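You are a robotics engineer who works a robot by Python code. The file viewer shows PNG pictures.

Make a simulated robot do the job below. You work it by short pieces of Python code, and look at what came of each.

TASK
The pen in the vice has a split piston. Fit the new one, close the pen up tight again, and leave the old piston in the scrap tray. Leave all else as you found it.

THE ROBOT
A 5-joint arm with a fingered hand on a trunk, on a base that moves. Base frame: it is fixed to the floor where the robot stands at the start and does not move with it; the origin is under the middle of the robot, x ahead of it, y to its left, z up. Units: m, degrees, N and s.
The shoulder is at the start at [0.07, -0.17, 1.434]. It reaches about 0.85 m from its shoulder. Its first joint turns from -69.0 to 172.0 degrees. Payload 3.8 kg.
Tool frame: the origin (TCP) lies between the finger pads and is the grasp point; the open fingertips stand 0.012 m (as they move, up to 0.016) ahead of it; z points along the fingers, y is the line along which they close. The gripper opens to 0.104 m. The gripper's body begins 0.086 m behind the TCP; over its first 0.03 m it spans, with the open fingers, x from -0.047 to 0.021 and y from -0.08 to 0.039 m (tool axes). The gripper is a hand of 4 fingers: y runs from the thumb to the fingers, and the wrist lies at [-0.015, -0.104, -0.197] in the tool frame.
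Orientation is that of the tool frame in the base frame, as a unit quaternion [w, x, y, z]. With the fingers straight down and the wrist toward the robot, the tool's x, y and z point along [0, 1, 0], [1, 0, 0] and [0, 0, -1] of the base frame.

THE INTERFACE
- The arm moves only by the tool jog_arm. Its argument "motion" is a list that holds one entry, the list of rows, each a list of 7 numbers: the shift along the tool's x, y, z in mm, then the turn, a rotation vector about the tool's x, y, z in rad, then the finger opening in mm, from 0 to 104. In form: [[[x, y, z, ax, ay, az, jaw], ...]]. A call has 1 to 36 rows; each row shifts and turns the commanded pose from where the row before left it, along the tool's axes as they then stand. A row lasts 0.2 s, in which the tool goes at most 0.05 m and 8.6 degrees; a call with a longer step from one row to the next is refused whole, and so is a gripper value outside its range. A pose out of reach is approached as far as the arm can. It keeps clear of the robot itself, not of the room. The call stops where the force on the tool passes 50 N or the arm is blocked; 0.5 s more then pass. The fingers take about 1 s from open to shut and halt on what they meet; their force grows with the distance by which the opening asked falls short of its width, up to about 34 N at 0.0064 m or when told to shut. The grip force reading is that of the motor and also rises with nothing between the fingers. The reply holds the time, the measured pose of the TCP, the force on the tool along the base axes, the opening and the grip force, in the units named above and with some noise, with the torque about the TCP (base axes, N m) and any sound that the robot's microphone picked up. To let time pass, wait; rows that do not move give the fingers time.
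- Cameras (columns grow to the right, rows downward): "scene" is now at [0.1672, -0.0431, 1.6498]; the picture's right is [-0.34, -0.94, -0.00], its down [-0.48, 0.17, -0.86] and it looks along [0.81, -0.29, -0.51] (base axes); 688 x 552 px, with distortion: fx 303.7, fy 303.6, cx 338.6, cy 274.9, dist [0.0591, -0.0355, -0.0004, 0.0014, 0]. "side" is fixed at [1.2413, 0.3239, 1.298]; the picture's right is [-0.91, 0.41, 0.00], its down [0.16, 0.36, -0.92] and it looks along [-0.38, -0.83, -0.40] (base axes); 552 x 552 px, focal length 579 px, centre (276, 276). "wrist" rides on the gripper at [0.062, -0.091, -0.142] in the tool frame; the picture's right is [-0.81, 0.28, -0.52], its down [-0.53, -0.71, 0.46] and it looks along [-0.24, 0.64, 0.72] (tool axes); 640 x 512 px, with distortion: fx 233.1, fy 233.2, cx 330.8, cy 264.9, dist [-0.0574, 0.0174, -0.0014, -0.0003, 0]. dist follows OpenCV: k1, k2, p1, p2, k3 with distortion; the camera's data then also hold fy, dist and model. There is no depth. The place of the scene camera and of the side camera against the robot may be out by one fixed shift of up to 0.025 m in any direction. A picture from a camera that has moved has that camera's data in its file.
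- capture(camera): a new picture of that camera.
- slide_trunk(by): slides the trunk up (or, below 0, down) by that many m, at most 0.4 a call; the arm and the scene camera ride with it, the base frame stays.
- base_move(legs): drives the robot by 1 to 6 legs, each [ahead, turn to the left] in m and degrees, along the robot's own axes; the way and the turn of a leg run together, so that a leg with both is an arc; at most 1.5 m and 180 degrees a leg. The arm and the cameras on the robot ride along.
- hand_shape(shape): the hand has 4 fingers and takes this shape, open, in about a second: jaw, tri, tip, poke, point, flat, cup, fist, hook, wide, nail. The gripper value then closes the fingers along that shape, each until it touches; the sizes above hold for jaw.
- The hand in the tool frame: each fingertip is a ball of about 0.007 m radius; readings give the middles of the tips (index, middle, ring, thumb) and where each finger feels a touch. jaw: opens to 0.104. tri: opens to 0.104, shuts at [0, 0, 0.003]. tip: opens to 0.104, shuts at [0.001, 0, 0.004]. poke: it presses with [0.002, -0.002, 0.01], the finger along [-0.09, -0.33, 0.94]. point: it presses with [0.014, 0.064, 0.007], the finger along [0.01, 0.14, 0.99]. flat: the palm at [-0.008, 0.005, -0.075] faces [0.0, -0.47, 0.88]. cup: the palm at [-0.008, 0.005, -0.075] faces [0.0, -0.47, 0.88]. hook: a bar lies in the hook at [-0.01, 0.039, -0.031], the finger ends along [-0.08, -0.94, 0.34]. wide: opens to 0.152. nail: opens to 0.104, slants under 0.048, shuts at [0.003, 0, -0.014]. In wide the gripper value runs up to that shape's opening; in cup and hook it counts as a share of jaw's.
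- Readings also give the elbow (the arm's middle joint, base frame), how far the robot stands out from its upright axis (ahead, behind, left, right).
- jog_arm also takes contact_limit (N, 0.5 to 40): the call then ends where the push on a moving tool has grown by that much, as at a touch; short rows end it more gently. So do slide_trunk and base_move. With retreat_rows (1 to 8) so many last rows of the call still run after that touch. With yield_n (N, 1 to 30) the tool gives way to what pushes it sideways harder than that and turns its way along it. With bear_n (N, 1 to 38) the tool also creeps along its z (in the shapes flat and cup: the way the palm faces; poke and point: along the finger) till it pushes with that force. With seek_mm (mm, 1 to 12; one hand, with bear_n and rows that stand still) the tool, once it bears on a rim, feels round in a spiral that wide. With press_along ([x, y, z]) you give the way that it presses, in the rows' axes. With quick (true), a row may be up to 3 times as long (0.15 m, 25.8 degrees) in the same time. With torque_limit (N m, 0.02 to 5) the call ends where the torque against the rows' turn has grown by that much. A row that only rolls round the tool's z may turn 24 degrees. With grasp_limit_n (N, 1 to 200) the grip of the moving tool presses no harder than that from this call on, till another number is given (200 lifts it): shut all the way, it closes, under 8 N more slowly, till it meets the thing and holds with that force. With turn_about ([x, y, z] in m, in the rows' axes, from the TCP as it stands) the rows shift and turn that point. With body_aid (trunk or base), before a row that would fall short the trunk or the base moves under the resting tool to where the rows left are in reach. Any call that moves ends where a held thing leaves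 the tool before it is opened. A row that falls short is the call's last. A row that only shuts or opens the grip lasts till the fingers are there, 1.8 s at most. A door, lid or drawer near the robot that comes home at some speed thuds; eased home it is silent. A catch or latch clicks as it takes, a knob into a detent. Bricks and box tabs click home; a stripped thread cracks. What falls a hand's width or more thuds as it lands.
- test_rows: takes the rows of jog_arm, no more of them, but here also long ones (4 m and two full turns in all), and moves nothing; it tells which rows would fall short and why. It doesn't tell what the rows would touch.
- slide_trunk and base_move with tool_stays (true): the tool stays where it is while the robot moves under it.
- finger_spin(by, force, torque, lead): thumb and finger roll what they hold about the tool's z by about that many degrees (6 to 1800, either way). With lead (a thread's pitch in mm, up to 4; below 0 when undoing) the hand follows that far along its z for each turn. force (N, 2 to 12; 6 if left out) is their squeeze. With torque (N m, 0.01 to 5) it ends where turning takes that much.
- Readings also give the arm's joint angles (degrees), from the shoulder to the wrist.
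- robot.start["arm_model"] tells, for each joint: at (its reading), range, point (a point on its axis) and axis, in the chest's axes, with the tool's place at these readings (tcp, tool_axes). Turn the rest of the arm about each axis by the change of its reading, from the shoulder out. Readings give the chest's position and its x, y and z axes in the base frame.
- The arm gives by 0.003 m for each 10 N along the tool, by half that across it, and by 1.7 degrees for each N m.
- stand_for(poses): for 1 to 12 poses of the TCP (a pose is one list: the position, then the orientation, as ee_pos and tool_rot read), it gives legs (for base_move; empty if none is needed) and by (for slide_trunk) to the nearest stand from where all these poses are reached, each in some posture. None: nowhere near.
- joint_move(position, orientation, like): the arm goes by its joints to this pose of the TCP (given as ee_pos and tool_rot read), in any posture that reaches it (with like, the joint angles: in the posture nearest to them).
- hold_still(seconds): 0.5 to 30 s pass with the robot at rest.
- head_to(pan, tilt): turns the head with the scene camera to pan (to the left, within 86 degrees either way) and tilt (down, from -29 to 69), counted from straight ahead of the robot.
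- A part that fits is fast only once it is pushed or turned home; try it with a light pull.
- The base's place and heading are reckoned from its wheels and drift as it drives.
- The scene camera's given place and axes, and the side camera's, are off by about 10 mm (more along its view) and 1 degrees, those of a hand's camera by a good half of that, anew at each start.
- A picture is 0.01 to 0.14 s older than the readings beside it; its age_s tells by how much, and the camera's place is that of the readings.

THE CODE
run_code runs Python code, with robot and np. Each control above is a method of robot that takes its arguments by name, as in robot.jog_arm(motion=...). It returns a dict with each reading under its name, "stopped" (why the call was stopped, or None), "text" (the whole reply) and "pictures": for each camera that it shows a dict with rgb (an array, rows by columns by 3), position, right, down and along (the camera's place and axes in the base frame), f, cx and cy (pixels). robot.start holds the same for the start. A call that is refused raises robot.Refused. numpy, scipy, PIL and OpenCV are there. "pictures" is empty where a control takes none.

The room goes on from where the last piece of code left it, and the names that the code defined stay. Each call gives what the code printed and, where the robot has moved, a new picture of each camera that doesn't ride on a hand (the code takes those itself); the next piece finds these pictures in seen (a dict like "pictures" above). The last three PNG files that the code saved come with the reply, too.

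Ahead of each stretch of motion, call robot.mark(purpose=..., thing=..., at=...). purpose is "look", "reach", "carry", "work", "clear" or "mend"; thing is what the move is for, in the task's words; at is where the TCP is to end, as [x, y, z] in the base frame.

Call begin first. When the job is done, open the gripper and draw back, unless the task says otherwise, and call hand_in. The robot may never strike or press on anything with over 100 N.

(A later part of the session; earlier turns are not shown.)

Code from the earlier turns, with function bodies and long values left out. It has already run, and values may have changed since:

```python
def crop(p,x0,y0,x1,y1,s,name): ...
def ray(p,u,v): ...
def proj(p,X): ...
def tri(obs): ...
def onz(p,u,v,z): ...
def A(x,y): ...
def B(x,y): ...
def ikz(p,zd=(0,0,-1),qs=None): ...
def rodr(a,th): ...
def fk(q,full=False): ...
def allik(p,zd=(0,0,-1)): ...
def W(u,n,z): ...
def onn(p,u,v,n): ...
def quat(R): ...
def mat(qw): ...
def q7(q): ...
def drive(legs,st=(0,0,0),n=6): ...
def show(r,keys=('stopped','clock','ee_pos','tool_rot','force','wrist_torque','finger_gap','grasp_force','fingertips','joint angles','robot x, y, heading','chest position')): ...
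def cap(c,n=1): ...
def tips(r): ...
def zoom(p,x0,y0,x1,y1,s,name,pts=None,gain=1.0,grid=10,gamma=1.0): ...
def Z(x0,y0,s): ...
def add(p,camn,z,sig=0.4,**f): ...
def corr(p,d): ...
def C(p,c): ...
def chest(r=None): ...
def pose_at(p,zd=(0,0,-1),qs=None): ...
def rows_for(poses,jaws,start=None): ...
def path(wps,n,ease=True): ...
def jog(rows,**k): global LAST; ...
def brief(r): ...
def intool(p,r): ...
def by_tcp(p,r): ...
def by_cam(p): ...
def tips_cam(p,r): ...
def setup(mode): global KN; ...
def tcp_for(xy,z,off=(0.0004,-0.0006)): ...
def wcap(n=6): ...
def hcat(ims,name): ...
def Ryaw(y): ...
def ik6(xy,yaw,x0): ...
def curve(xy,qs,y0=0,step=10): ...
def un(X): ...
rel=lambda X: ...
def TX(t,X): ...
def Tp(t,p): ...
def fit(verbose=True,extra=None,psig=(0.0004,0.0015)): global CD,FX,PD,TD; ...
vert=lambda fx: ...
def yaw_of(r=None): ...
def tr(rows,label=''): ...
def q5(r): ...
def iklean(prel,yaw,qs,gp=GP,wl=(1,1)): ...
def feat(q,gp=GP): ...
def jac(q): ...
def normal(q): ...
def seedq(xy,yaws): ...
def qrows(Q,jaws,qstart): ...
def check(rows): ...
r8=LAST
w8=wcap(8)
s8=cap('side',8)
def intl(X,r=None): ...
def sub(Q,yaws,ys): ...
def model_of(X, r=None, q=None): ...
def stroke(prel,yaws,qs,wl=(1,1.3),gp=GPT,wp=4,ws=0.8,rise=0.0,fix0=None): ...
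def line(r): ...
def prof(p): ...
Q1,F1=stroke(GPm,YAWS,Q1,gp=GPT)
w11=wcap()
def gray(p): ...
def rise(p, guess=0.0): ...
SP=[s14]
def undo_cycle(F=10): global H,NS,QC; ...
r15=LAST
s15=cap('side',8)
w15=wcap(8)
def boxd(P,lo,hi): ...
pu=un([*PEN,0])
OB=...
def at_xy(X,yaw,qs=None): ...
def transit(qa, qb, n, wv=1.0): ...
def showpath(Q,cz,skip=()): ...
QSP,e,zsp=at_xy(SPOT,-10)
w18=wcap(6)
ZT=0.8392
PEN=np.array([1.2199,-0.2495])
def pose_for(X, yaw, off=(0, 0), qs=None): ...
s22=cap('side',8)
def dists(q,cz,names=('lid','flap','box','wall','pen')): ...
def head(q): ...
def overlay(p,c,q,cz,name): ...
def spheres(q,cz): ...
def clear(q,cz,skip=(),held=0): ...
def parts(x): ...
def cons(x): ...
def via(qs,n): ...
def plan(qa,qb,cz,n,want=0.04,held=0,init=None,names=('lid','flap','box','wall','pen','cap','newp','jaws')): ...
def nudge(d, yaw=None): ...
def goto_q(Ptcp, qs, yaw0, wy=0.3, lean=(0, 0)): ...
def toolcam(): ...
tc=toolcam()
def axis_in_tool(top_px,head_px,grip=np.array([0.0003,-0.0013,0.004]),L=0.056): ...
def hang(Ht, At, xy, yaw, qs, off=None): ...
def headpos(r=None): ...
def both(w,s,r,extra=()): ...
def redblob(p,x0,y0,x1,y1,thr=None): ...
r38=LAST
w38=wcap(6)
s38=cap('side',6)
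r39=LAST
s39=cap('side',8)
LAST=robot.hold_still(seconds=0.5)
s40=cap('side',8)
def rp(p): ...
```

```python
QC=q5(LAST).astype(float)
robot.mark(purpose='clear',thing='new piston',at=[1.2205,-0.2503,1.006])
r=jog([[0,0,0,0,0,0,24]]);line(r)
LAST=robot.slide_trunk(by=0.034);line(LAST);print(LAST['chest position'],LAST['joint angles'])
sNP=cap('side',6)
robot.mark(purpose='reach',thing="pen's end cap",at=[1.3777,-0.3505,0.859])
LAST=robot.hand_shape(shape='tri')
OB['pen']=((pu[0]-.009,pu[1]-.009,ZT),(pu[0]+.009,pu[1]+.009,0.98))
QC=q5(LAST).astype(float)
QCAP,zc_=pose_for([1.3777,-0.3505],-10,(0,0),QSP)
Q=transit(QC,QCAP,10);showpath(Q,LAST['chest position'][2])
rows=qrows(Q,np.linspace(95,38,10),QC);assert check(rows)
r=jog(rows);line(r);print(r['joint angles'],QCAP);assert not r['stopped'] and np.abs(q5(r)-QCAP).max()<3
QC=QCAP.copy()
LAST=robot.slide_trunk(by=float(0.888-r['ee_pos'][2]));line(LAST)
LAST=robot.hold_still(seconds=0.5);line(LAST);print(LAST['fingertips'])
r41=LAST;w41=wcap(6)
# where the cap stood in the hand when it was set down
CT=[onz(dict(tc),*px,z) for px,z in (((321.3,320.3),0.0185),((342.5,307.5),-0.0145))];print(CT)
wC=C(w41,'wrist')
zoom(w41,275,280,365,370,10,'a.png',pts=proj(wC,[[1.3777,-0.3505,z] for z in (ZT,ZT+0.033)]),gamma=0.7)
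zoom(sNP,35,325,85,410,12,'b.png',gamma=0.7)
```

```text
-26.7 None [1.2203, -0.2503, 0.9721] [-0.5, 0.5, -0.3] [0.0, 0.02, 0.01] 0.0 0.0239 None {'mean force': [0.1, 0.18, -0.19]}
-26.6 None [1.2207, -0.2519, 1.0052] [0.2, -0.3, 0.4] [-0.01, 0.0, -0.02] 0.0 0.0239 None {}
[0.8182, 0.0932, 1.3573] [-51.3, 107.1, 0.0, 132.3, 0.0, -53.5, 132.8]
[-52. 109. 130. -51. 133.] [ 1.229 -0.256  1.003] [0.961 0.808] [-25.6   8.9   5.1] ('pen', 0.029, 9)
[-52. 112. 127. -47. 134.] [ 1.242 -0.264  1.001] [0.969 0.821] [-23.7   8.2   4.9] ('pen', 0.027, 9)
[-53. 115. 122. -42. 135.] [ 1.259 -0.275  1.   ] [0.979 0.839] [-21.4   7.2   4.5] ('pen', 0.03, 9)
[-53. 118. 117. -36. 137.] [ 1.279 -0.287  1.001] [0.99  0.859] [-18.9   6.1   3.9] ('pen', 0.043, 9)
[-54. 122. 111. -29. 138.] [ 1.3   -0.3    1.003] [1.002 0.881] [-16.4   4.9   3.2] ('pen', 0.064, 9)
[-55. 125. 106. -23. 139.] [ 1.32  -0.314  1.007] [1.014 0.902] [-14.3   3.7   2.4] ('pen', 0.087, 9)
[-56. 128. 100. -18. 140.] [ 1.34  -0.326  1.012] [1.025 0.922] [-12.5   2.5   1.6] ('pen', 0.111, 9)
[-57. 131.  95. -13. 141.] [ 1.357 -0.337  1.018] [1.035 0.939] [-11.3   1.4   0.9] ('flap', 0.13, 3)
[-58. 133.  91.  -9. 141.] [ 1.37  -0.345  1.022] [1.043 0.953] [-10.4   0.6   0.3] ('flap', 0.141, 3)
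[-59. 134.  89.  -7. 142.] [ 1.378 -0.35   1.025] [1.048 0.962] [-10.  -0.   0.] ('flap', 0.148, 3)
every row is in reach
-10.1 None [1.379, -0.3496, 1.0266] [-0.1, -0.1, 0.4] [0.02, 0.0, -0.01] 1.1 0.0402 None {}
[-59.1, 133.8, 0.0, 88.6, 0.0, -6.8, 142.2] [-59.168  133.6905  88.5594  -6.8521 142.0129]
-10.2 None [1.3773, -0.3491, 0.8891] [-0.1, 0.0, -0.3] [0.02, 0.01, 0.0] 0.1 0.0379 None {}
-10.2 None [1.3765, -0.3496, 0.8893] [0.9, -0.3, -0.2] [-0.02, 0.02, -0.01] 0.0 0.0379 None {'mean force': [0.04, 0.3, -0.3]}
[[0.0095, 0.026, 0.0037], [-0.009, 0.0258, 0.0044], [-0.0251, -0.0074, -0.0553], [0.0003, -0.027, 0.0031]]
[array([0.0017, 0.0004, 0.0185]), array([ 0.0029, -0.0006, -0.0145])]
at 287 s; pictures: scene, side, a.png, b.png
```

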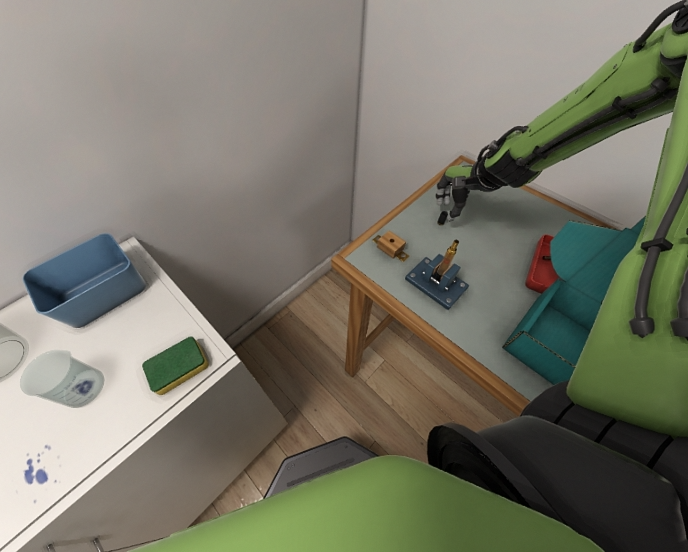

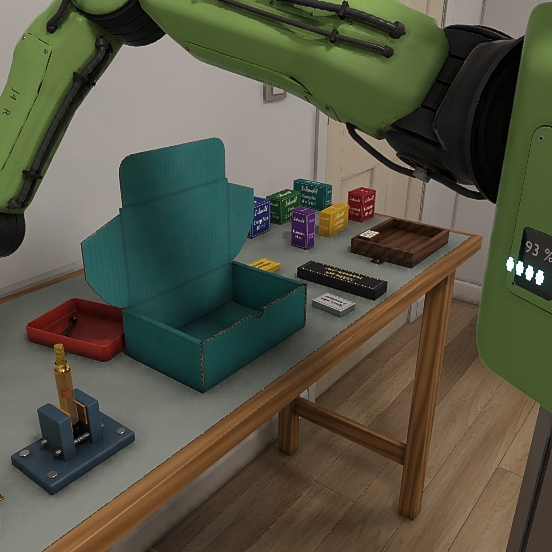

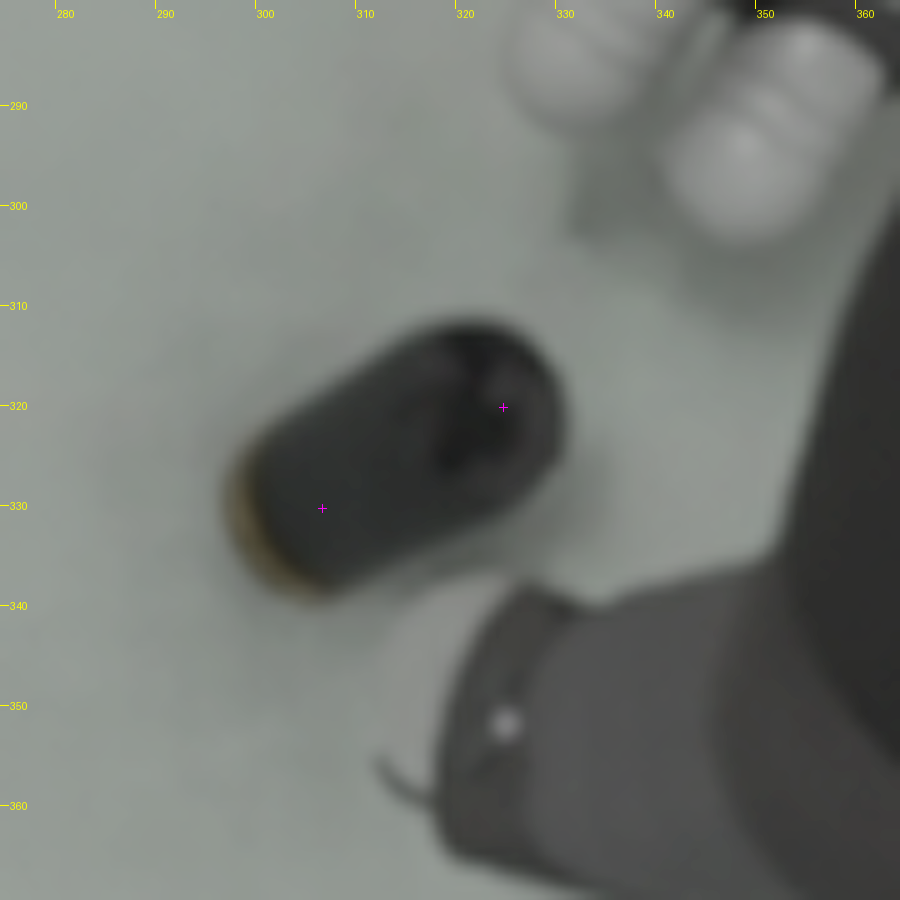

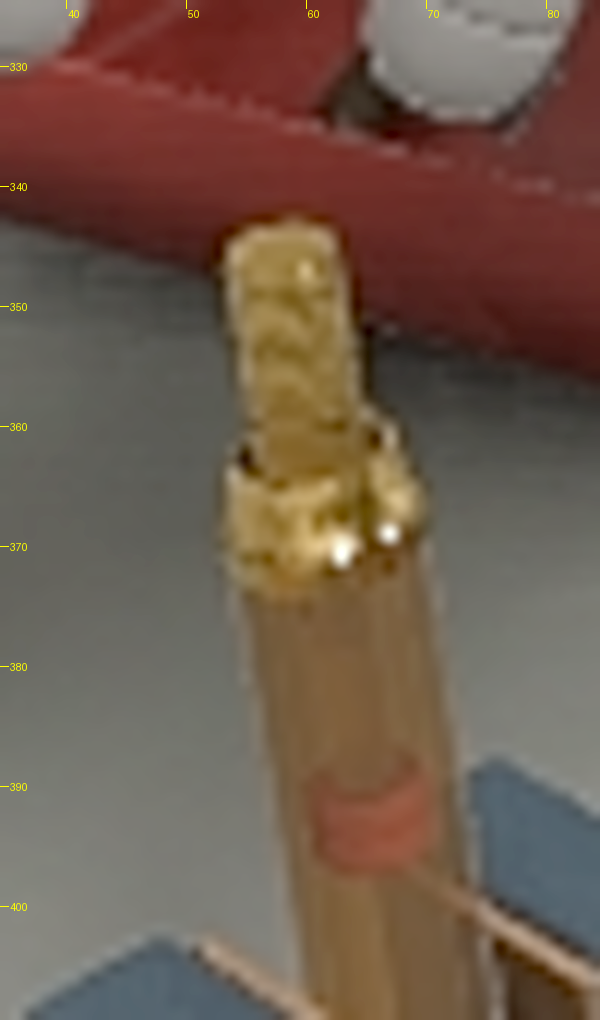

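```python
LAST=robot.slide_trunk(by=float(0.8588-LAST['ee_pos'][2]),contact_limit=4);line(LAST)
w42=wcap(4)
r=jog([[0,0,0,0,0,0,0]],grasp_limit_n=7.5);line(r);print(r['fingertips'])
r43=LAST;w43=wcap(6)
hcat([zoom(p,300,280,365,350,8,None,gamma=0.7) for p in (w18,w42,w43)],'a.png')
```

```text
-10.2 None [1.3781, -0.3492, 0.8582] [1.1, 0.0, 0.2] [0.01, -0.03, -0.01] 0.0 0.0379 None {}
-10.2 None [1.378, -0.3489, 0.8581] [-0.5, 0.7, -0.2] [-0.02, 0.01, -0.01] 7.2 0.012 [[0.0067, 0.0088, 0.0037], [-0.0049, 0.0065, 0.0031], None, [0.0007, -0.008, 0.0035]] {'mean force': [0.32, 0.0, 0.32]}
[[0.0081, 0.0116, 0.0047], [-0.0098, 0.0099, 0.0031], [-0.0251, -0.007, -0.0601], [-0.0001, -0.0143, 0.0021]]
at 291 s; pictures: scene, side, a.png
```

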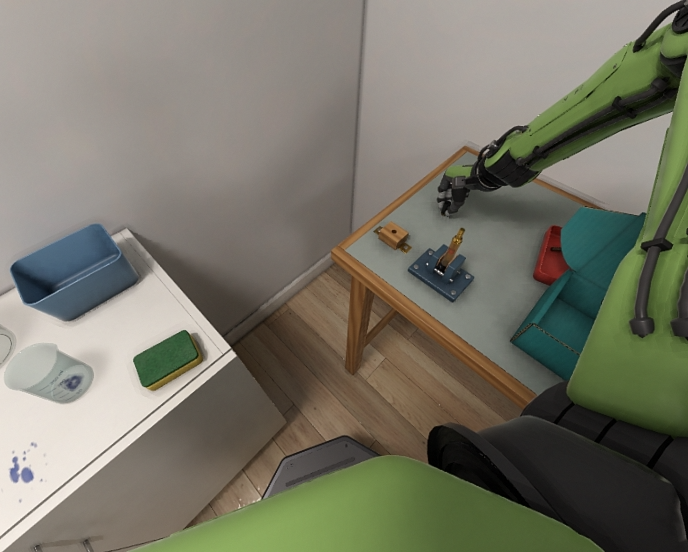

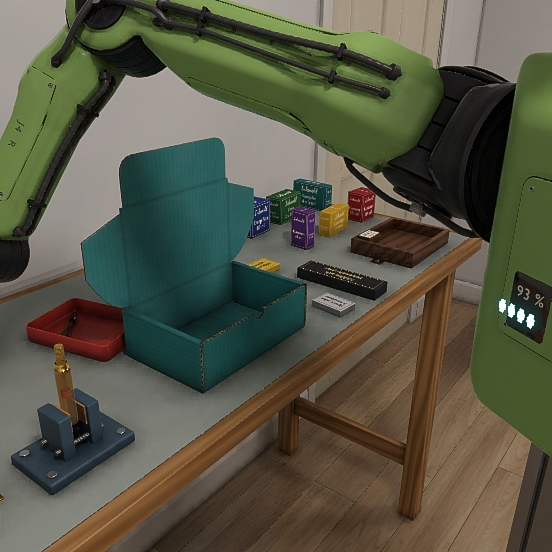

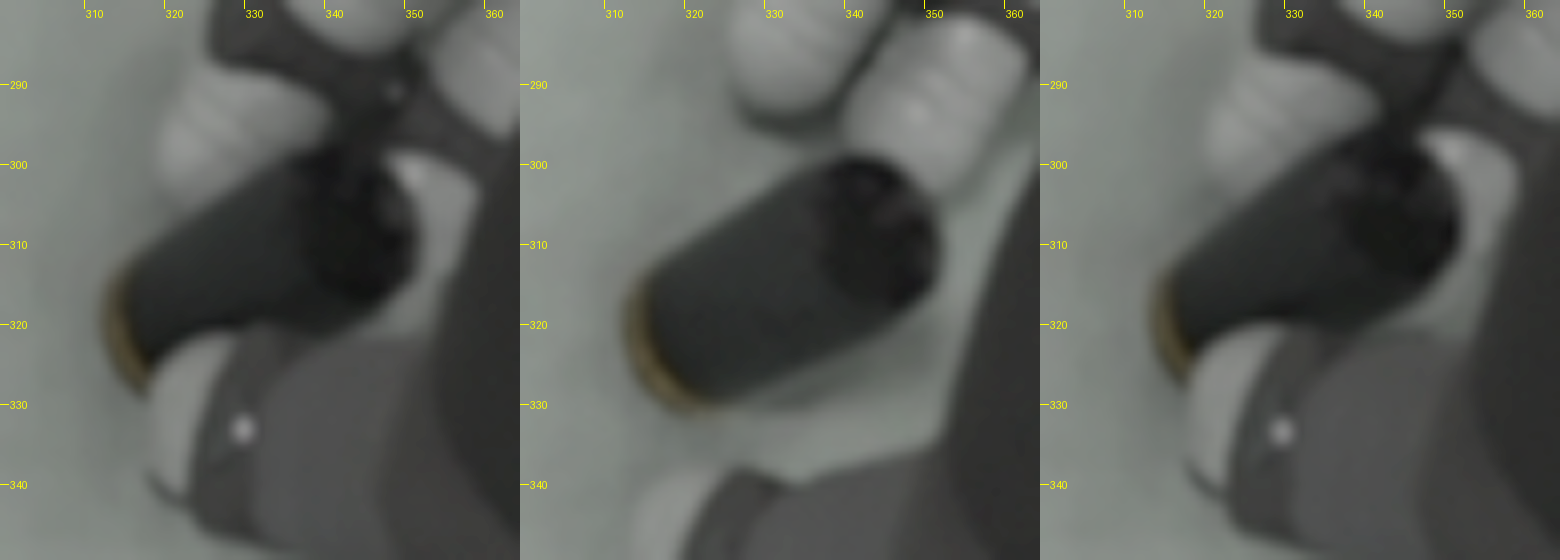

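```python
import inspect
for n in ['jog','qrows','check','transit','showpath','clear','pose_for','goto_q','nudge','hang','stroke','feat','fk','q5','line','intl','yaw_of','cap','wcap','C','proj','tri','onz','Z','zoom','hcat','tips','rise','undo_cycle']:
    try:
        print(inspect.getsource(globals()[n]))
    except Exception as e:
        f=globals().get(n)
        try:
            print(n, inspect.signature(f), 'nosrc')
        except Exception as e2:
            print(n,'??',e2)
print(QC, line(LAST))
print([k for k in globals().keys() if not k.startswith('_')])
```

```text
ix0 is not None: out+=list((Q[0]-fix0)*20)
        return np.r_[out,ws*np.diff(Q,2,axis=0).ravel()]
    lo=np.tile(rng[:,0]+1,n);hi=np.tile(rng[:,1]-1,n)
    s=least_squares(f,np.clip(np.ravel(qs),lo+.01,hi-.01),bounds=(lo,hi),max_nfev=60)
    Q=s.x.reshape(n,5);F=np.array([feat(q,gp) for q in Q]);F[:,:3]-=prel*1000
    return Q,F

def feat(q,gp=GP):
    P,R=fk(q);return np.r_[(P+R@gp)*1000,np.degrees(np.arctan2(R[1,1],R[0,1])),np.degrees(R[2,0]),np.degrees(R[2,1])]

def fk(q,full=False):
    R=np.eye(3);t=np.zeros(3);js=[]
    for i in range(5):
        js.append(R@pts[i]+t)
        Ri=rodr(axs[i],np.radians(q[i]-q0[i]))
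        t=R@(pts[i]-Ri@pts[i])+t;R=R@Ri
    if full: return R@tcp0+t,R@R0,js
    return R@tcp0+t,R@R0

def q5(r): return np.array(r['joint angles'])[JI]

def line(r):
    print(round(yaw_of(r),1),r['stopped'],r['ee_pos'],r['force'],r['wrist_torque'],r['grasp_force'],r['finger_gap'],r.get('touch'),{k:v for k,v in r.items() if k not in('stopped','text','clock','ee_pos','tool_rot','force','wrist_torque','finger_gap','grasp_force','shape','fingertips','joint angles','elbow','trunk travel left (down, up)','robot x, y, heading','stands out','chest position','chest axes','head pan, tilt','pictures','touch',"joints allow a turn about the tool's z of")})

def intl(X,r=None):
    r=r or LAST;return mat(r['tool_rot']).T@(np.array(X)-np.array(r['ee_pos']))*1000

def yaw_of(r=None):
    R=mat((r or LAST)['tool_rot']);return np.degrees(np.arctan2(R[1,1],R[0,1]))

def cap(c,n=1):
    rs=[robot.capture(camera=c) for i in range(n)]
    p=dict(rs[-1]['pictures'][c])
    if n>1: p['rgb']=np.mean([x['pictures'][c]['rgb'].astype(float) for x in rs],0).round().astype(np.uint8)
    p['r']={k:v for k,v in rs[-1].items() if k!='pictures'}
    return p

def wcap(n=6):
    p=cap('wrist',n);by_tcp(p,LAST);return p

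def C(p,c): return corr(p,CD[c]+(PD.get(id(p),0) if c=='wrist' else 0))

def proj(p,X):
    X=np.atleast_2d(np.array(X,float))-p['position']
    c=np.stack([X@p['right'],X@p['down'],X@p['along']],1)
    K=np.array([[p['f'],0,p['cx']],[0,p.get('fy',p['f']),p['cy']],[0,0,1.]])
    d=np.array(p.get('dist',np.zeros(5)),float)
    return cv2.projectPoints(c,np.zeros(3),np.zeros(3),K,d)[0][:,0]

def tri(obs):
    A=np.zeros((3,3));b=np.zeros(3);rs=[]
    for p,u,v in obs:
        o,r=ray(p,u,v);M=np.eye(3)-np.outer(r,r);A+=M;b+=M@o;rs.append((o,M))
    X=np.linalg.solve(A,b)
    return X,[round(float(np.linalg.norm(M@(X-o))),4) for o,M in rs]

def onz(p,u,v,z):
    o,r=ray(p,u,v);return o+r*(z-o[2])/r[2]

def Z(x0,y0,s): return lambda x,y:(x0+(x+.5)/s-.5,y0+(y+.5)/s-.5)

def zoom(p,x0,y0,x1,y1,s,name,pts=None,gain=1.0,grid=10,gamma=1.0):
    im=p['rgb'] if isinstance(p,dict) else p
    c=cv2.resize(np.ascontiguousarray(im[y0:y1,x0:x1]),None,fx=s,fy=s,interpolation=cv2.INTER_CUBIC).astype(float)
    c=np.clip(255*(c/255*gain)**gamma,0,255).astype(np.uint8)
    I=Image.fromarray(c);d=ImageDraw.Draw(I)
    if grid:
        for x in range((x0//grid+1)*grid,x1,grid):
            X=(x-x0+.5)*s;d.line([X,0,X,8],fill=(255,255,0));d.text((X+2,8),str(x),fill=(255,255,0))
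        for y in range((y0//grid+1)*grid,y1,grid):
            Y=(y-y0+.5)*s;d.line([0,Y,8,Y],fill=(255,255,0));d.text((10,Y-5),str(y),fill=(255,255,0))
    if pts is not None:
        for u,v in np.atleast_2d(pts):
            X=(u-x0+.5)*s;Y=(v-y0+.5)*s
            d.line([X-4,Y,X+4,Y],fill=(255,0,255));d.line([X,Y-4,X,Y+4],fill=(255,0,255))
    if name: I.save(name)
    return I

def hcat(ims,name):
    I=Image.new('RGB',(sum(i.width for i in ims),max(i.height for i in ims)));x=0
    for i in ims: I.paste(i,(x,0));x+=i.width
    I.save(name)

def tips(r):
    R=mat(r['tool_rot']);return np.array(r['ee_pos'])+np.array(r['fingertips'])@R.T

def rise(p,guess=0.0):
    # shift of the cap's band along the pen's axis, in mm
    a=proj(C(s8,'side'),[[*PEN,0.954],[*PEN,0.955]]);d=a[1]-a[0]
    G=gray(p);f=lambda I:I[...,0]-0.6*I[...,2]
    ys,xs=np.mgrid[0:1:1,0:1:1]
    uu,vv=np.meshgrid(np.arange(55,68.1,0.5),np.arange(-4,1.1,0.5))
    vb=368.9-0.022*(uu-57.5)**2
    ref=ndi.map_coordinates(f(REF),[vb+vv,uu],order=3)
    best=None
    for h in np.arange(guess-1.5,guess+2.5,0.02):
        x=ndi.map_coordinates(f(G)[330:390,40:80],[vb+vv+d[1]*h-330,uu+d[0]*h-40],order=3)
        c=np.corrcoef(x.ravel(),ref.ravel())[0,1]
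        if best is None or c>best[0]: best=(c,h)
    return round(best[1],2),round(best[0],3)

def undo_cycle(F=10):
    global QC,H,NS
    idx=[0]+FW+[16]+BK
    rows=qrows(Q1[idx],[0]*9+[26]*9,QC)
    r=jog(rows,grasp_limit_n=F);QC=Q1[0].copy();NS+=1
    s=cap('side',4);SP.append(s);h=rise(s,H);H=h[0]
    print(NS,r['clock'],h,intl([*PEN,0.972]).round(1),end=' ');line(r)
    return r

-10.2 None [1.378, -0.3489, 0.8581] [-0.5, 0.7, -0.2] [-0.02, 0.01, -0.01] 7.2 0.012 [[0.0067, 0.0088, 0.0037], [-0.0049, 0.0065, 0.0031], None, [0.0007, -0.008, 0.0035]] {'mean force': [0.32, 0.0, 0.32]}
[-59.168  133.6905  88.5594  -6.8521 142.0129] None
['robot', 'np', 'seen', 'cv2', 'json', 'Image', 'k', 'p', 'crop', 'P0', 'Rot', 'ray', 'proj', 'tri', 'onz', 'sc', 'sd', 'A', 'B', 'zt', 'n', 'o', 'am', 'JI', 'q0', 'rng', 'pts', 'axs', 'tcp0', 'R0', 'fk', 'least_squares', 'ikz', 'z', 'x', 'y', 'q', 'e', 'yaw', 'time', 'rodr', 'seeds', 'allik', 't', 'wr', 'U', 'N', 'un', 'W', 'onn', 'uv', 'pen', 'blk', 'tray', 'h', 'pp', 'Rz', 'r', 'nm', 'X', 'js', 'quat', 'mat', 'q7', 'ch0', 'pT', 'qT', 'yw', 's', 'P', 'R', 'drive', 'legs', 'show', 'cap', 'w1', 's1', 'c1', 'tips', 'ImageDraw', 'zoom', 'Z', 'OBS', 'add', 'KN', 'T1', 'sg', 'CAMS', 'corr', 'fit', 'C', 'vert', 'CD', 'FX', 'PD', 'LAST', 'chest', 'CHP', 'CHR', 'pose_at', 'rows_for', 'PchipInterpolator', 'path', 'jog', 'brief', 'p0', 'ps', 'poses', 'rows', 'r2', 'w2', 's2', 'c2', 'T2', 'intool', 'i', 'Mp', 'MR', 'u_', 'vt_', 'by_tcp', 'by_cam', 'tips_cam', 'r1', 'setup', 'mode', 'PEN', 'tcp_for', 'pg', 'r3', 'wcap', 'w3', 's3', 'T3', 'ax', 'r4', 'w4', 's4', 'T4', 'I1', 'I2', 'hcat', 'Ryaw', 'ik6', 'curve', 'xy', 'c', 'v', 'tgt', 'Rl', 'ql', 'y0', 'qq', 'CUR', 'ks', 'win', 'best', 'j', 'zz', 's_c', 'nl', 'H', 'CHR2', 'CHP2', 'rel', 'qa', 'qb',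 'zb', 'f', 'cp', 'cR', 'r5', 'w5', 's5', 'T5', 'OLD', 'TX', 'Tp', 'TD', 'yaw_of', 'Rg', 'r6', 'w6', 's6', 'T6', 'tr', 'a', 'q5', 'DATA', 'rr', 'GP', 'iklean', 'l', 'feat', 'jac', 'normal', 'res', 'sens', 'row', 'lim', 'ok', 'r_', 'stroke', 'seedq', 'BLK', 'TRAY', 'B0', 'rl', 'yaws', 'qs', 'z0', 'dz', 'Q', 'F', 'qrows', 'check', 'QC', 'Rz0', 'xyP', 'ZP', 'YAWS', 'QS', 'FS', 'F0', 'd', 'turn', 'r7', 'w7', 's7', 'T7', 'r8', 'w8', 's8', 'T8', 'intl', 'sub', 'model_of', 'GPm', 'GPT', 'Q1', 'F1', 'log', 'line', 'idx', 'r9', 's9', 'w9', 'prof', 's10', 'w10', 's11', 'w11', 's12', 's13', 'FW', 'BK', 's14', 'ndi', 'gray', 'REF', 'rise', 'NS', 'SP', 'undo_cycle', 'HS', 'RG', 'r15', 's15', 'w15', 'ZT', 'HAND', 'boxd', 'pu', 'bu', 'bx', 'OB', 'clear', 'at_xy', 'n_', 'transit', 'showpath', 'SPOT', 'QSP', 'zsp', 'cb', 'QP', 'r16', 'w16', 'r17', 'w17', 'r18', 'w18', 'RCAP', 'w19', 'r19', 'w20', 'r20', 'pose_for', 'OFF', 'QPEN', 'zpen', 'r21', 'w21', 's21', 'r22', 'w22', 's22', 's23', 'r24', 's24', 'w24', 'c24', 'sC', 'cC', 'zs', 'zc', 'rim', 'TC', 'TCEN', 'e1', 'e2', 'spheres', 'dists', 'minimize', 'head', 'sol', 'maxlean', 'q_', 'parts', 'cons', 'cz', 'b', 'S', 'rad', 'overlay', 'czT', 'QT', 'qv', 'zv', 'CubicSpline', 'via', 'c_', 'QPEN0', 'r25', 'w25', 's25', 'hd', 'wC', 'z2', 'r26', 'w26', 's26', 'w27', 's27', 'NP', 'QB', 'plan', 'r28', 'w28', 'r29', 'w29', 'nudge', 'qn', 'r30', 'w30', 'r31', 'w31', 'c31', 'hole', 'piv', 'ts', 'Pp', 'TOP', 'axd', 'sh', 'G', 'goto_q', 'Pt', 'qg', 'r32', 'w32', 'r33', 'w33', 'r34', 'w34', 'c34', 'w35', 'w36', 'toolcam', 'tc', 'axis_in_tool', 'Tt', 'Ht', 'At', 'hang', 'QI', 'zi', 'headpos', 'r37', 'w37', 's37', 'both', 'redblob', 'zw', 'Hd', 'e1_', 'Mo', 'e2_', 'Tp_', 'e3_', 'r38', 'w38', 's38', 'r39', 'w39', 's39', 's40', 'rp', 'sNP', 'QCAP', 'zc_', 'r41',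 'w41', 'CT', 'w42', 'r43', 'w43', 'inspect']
at 291 s; pictures: none, as the robot has not moved
```

```python
w44=wcap(8)
print(LAST['chest position'],LAST['trunk travel left (down, up)'])
I=[zoom(w,270,270,370,370,7,None,gamma=0.6) for w in (w42,w44)]
hcat(I,'a.png')
hcat([zoom(w,270,270,370,370,7,None,gamma=0.6) for w in (w15,w14 if 'w14' in globals() else w11)],'b.png')
Qt=transit(QC,Q1[0],9);showpath(Qt,1.395)
print(feat(QC,np.zeros(3)),feat(Q1[0],np.zeros(3)))
print(line(r15), r15['chest position'], r15['joint angles'])
```

```text
[0.8198, 0.096, 1.1921] [-0.641, 0.299]
[-59. 133.  91.  -9. 141.] [ 1.369 -0.344  1.057] [1.042 0.952] [-10.1   0.1   0.1] ('lid', 0.162, 2)
[-59. 132.  95. -14. 140.] [ 1.354 -0.334  1.048] [1.033 0.936] [-10.4   0.2   0.2] ('pen', 0.143, 9)
[-59. 130. 100. -19. 140.] [ 1.334 -0.321  1.037] [1.022 0.915] [-11.1   0.3   0.3] ('pen', 0.117, 9)
[-59. 129. 106. -25. 139.] [ 1.312 -0.307  1.027] [1.01  0.892] [-12.1   0.3   0.4] ('pen', 0.09, 9)
[-59. 127. 112. -32. 138.] [ 1.289 -0.292  1.019] [0.996 0.868] [-13.3   0.3   0.5] ('pen', 0.065, 9)
[-60. 126. 117. -38. 138.] [ 1.266 -0.278  1.014] [0.983 0.845] [-14.5   0.2   0.5] ('pen', 0.047, 9)
[-60. 125. 122. -43. 138.] [ 1.246 -0.266  1.012] [0.971 0.824] [-15.6   0.1   0.5] ('pen', 0.04, 9)
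[-61. 124. 125. -47. 138.] [ 1.23  -0.256  1.012] [0.962 0.808] [-16.5   0.1   0.4] ('pen', 0.038, 13)
[-61. 124. 127. -50. 138.] [ 1.22  -0.25   1.012] [0.956 0.798] [-17.    0.1   0.3] ('pen', 0.034, 13)
[ 558.7    -444.7    -331.9324  -10.       -0.        0.    ] [ 400.6554 -344.2815 -383.0042  -16.9908    0.0506    0.2665]
-16.8 None [1.2177, -0.2524, 1.0117] [0.3, -0.7, 0.2] [0.0, 0.01, 0.02] 10.3 0.0086 [[0.0063, 0.0077, 0.0039], [-0.0049, 0.0042, 0.0042], None, [-0.0003, -0.0086, 0.0025]] {}
None [0.82, 0.0952, 1.3943] [-59.7, 121.4, 0.0, 127.3, 0.0, -48.7, 135.7]
at 291 s; pictures: a.png, b.png
```

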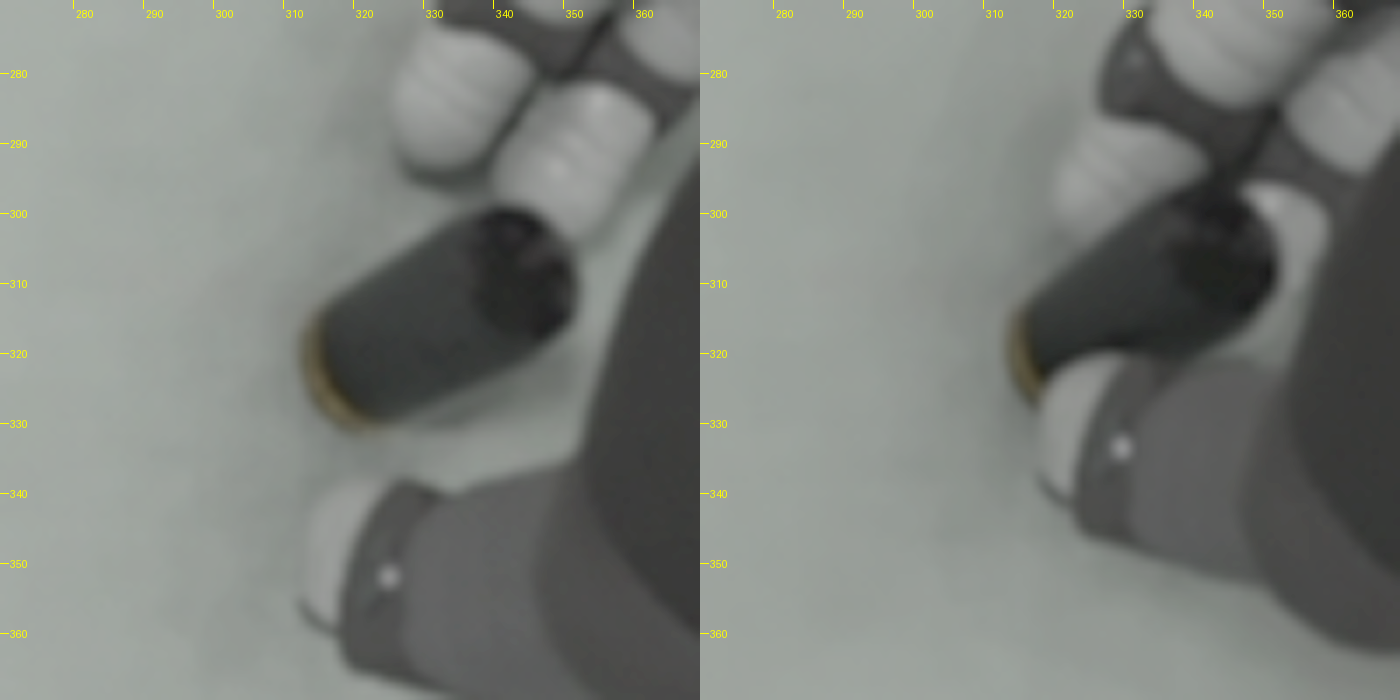

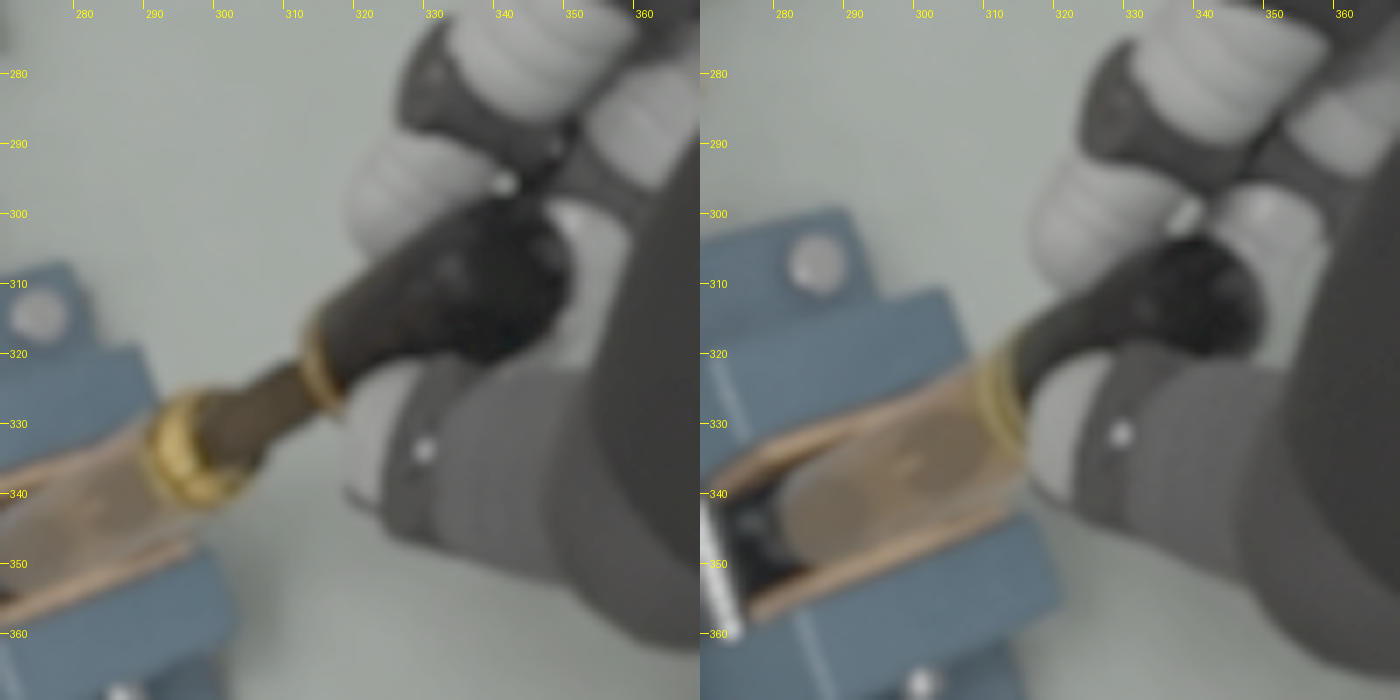

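```python
robot.mark(purpose='carry',thing='end cap of the pen',at=[float(PEN[0]),float(PEN[1]),0.975])
LAST=robot.slide_trunk(by=0.196);line(LAST);print(LAST['chest position'])
rows=qrows(Qt,[0]*9,QC)
if check(rows):
    r=jog(rows,grasp_limit_n=7.5);QC=Qt[-1].copy();line(r)
    LAST=robot.hold_still(seconds=0.5);line(LAST);print(LAST['chest position'])
r45=LAST;w45=wcap(8);s45=cap('side',8)
hcat([zoom(w,275,285,360,360,8,None,gamma=0.6) for w in (w15,w45)],'a.png')
hcat([zoom(s,25,275,95,385,8,None,gamma=0.7) for s in (s15,s45)],'b.png')
```

```text
-10.0 None [1.3791, -0.3504, 1.0518] [0.5, 0.2, -1.1] [0.0, 0.0, 0.01] 7.2 0.0101 [[0.0054, 0.0087, 0.0039], [-0.0056, 0.006, 0.0028], None, [0.0011, -0.0076, 0.0028]] {}
[0.8191, 0.0939, 1.383]
every row is in reach
-17.0 None [1.2201, -0.2486, 1.0019] [0.7, 0.2, -0.6] [-0.02, 0.0, 0.01] 7.2 0.0101 [[0.0063, 0.0084, 0.0041], [-0.0038, 0.0054, 0.0042], None, [0.0012, -0.0078, 0.0033]] {}
-17.0 None [1.22, -0.249, 1.0017] [0.9, 0.0, 0.2] [0.01, -0.01, -0.01] 7.0 0.0101 [[0.0059, 0.008, 0.004], [-0.0037, 0.0059, 0.0041], None, [0.0007, -0.0081, 0.0026]] {'mean force': [0.33, 0.45, -0.82]}
[0.8188, 0.0944, 1.3847]
at 297 s; pictures: scene, side, a.png, b.png
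```

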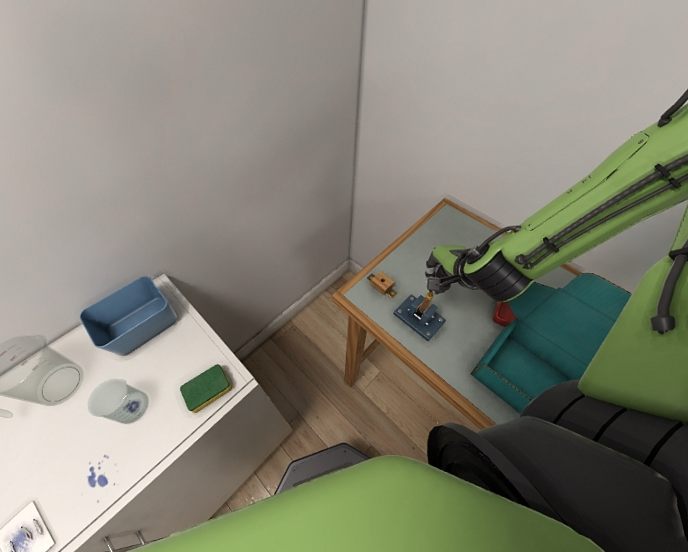

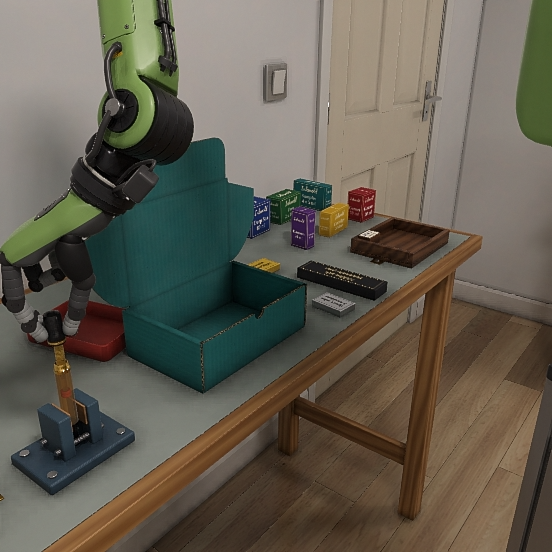

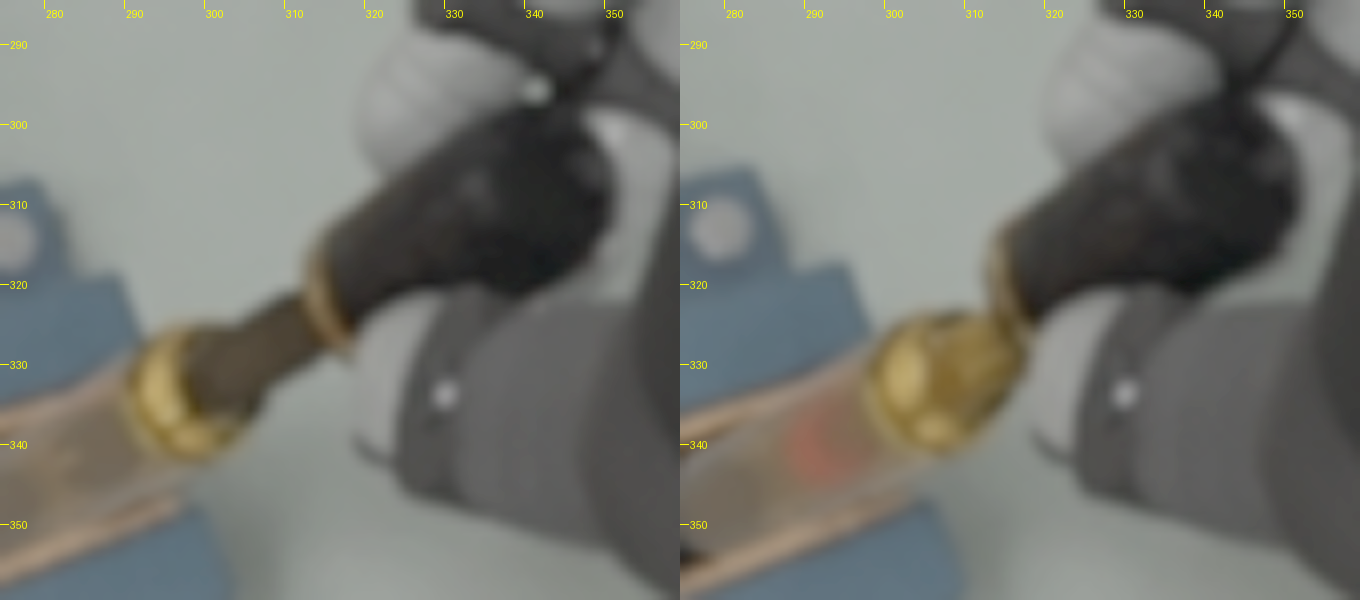

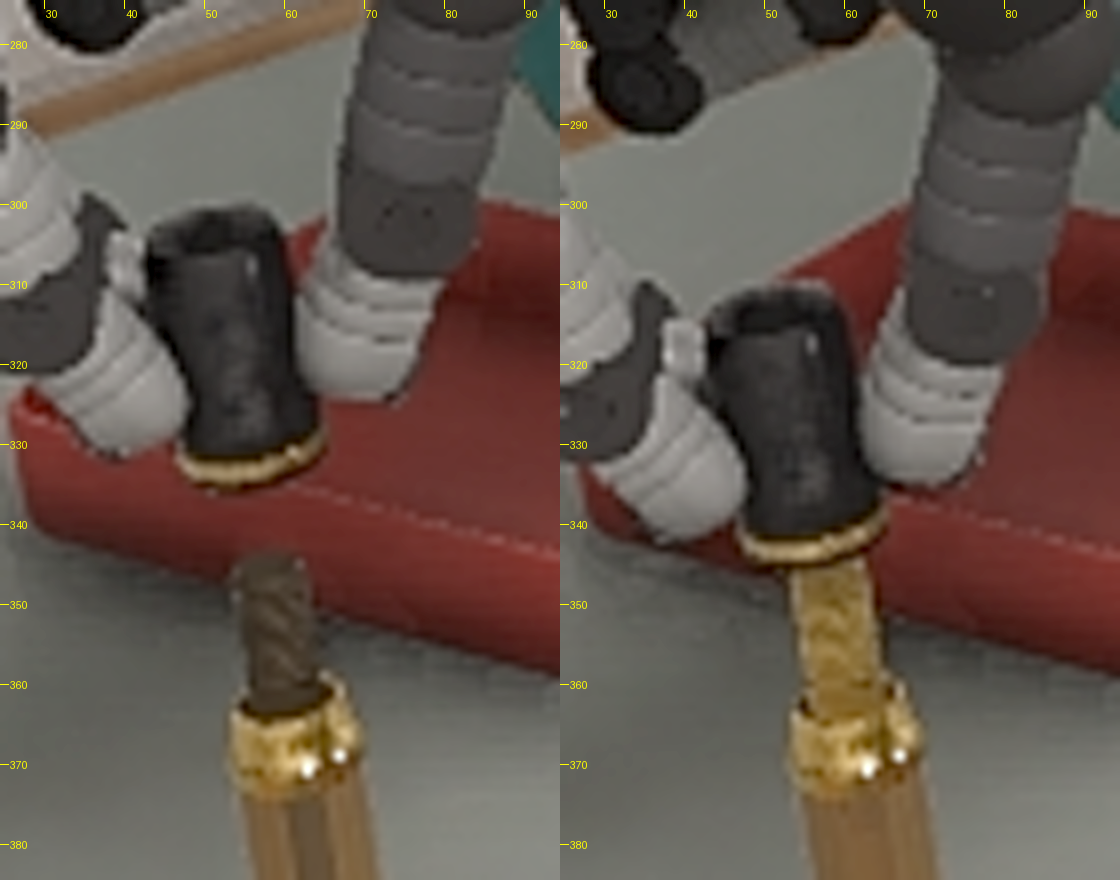

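```python
def ring(c,r,ax=(0,0,1),n=24):
    ax=np.array(ax,float);ax/=np.linalg.norm(ax);u=np.cross(ax,[1,0,0]);u/=np.linalg.norm(u);v=np.cross(ax,u)
    t=np.arange(n)*2*np.pi/n;return np.array(c)+r*(np.outer(np.cos(t),u)+np.outer(np.sin(t),v))
zb=r45['ee_pos'][2]-0.019
PTS=np.r_[ring([*PEN,zb],0.0083),ring([*PEN,zb+0.033],0.008),ring([*PEN,0.958],0.0072),ring([*PEN,0.9505],0.0072)]
zoom(w45,285,285,360,355,14,'a.png',pts=proj(C(w45,'wrist'),PTS),gamma=0.6)
zoom(s45,35,300,85,385,13,'b.png',pts=proj(C(s45,'side'),PTS),gamma=0.7)
PTS8=np.r_[ring([*PEN,0.9516],0.0083),ring([*PEN,0.9516+0.033],0.008)]
hcat([zoom(w8,285,285,365,355,10,None,pts=proj(C(w8,'wrist'),PTS8),gamma=0.6),zoom(s8,35,320,85,390,10,None,pts=proj(C(s8,'side'),PTS8),gamma=0.7)],'c.png')
```

```text
at 297 s; pictures: a.png, b.png, c.png
```

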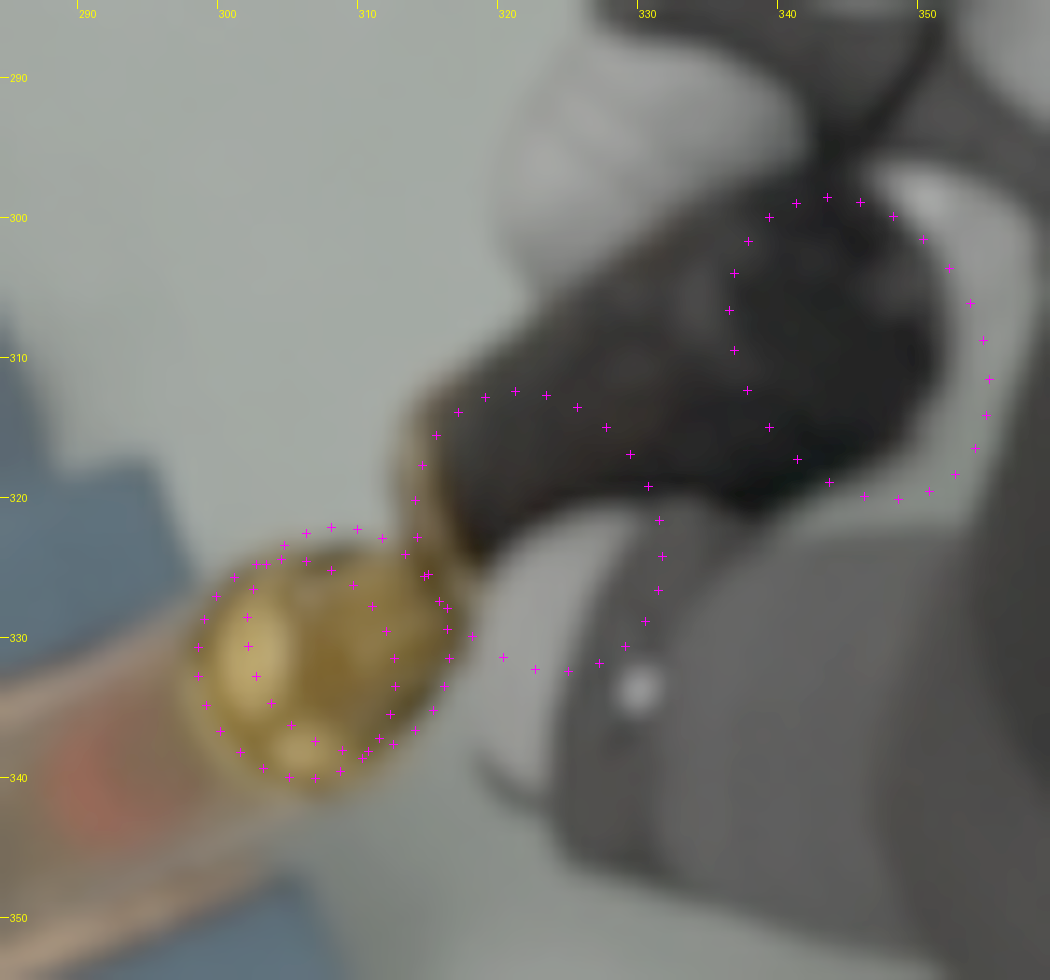

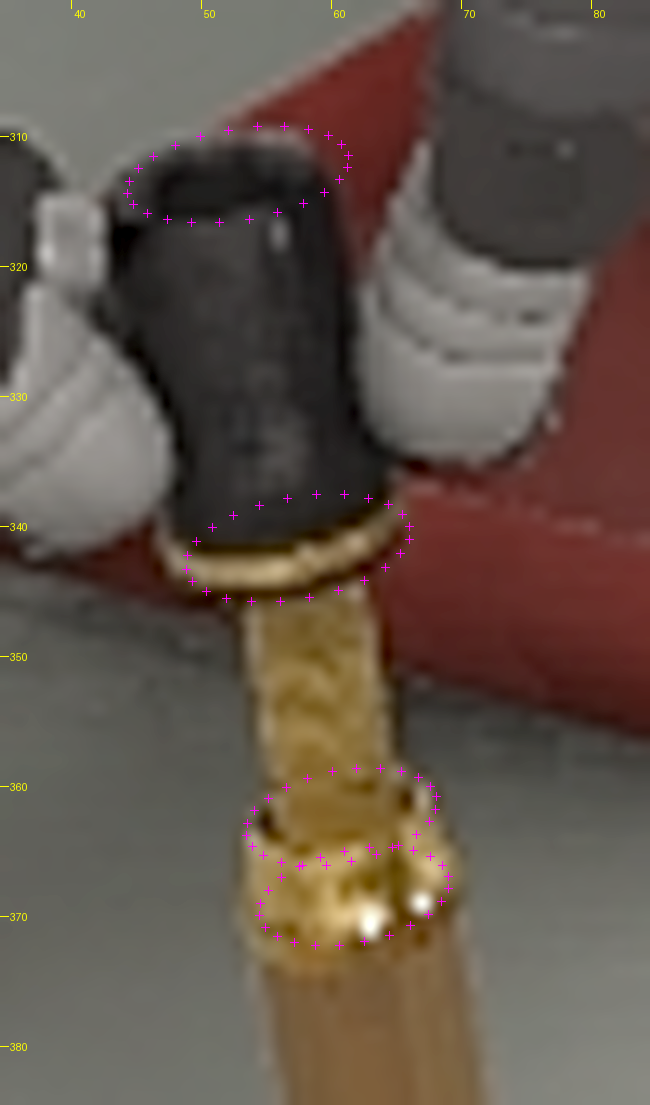

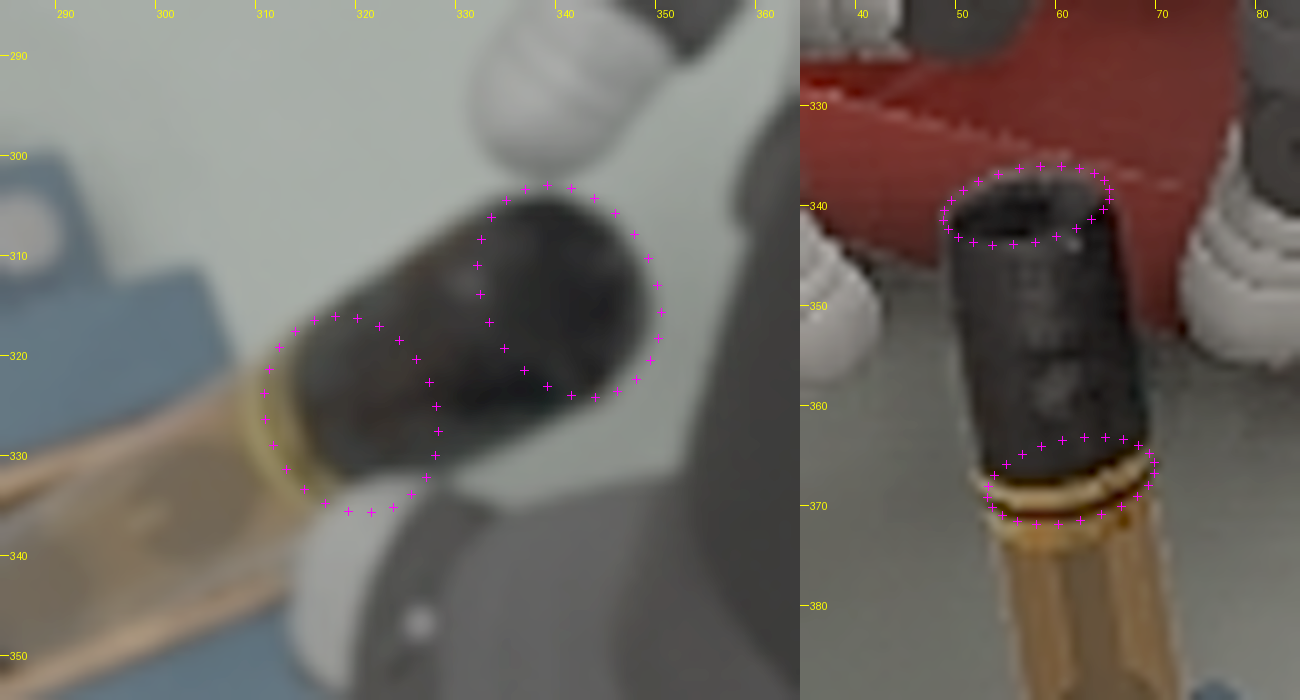

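```python
def Jac(p,X):
    X=np.array(X,float);u=proj(p,X)[0];return np.stack([(proj(p,X+d*0.001)[0]-u) for d in np.eye(3)],1)
Jw=Jac(C(w45,'wrist'),[*PEN,zb]);Js=Jac(C(s45,'side'),[*PEN,zb]);print(Jw.round(2));print(Js.round(2))
Aa=np.r_[Jw,Js]
for ob in ([-1.4,-3.3,-1.1,-0.2],[-1.4,-2.5,-1.1,-0.2]):
    x=np.linalg.lstsq(Aa,ob,rcond=None)[0];print(x.round(2),(Aa@x-ob).round(2))
# the vice's bolt as a check of the hand's place, between w8 (gripping pose), w15 and now
print(r8['ee_pos'],yaw_of(r8),r15['ee_pos'],r45['ee_pos'])
print(intl([*PEN,zb]))
zb15=r15['ee_pos'][2]-0.019
P15=np.r_[ring([*PEN,zb15],0.0083),ring([*PEN,zb15+0.033],0.008),ring([*PEN,0.958],0.0072),ring([*PEN,0.9505],0.0072)]
hcat([zoom(w15,280,285,360,355,9,None,pts=proj(C(w15,'wrist'),P15),gamma=0.6),zoom(s15,35,290,85,385,9,None,pts=proj(C(s15,'side'),P15),gamma=0.7)],'a.png')
print([x['r']['ee_pos'] for x in SP[-8:]])
print([np.round(x['r']['chest position'],4).tolist() for x in SP[-8:]])
```

```text
[[ 0.05 -1.07  0.61]
 [-1.18 -0.24 -0.35]]
[[-1.03  0.1  -0.14]
 [ 0.2   0.46 -0.85]]
[1.35 2.81 2.25] [-0.16  0.25 -0.32 -0.16]
[1.09 2.4  1.79] [-0.01  0.02 -0.02 -0.01]
[1.2208, -0.2486, 0.9766] -16.925916867892596 [1.2177, -0.2524, 1.0117] [1.22, -0.249, 1.0017]
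[-0.599  -0.0173 18.9974]
Traceback (most recent call last):
  File "code92", line 13, in <module>
    print([x['r']['ee_pos'] for x in SP[-8:]])
           ~~~~~~^^^^^^^^^^
KeyError: 'ee_pos'
at 297 s; pictures: a.png
```

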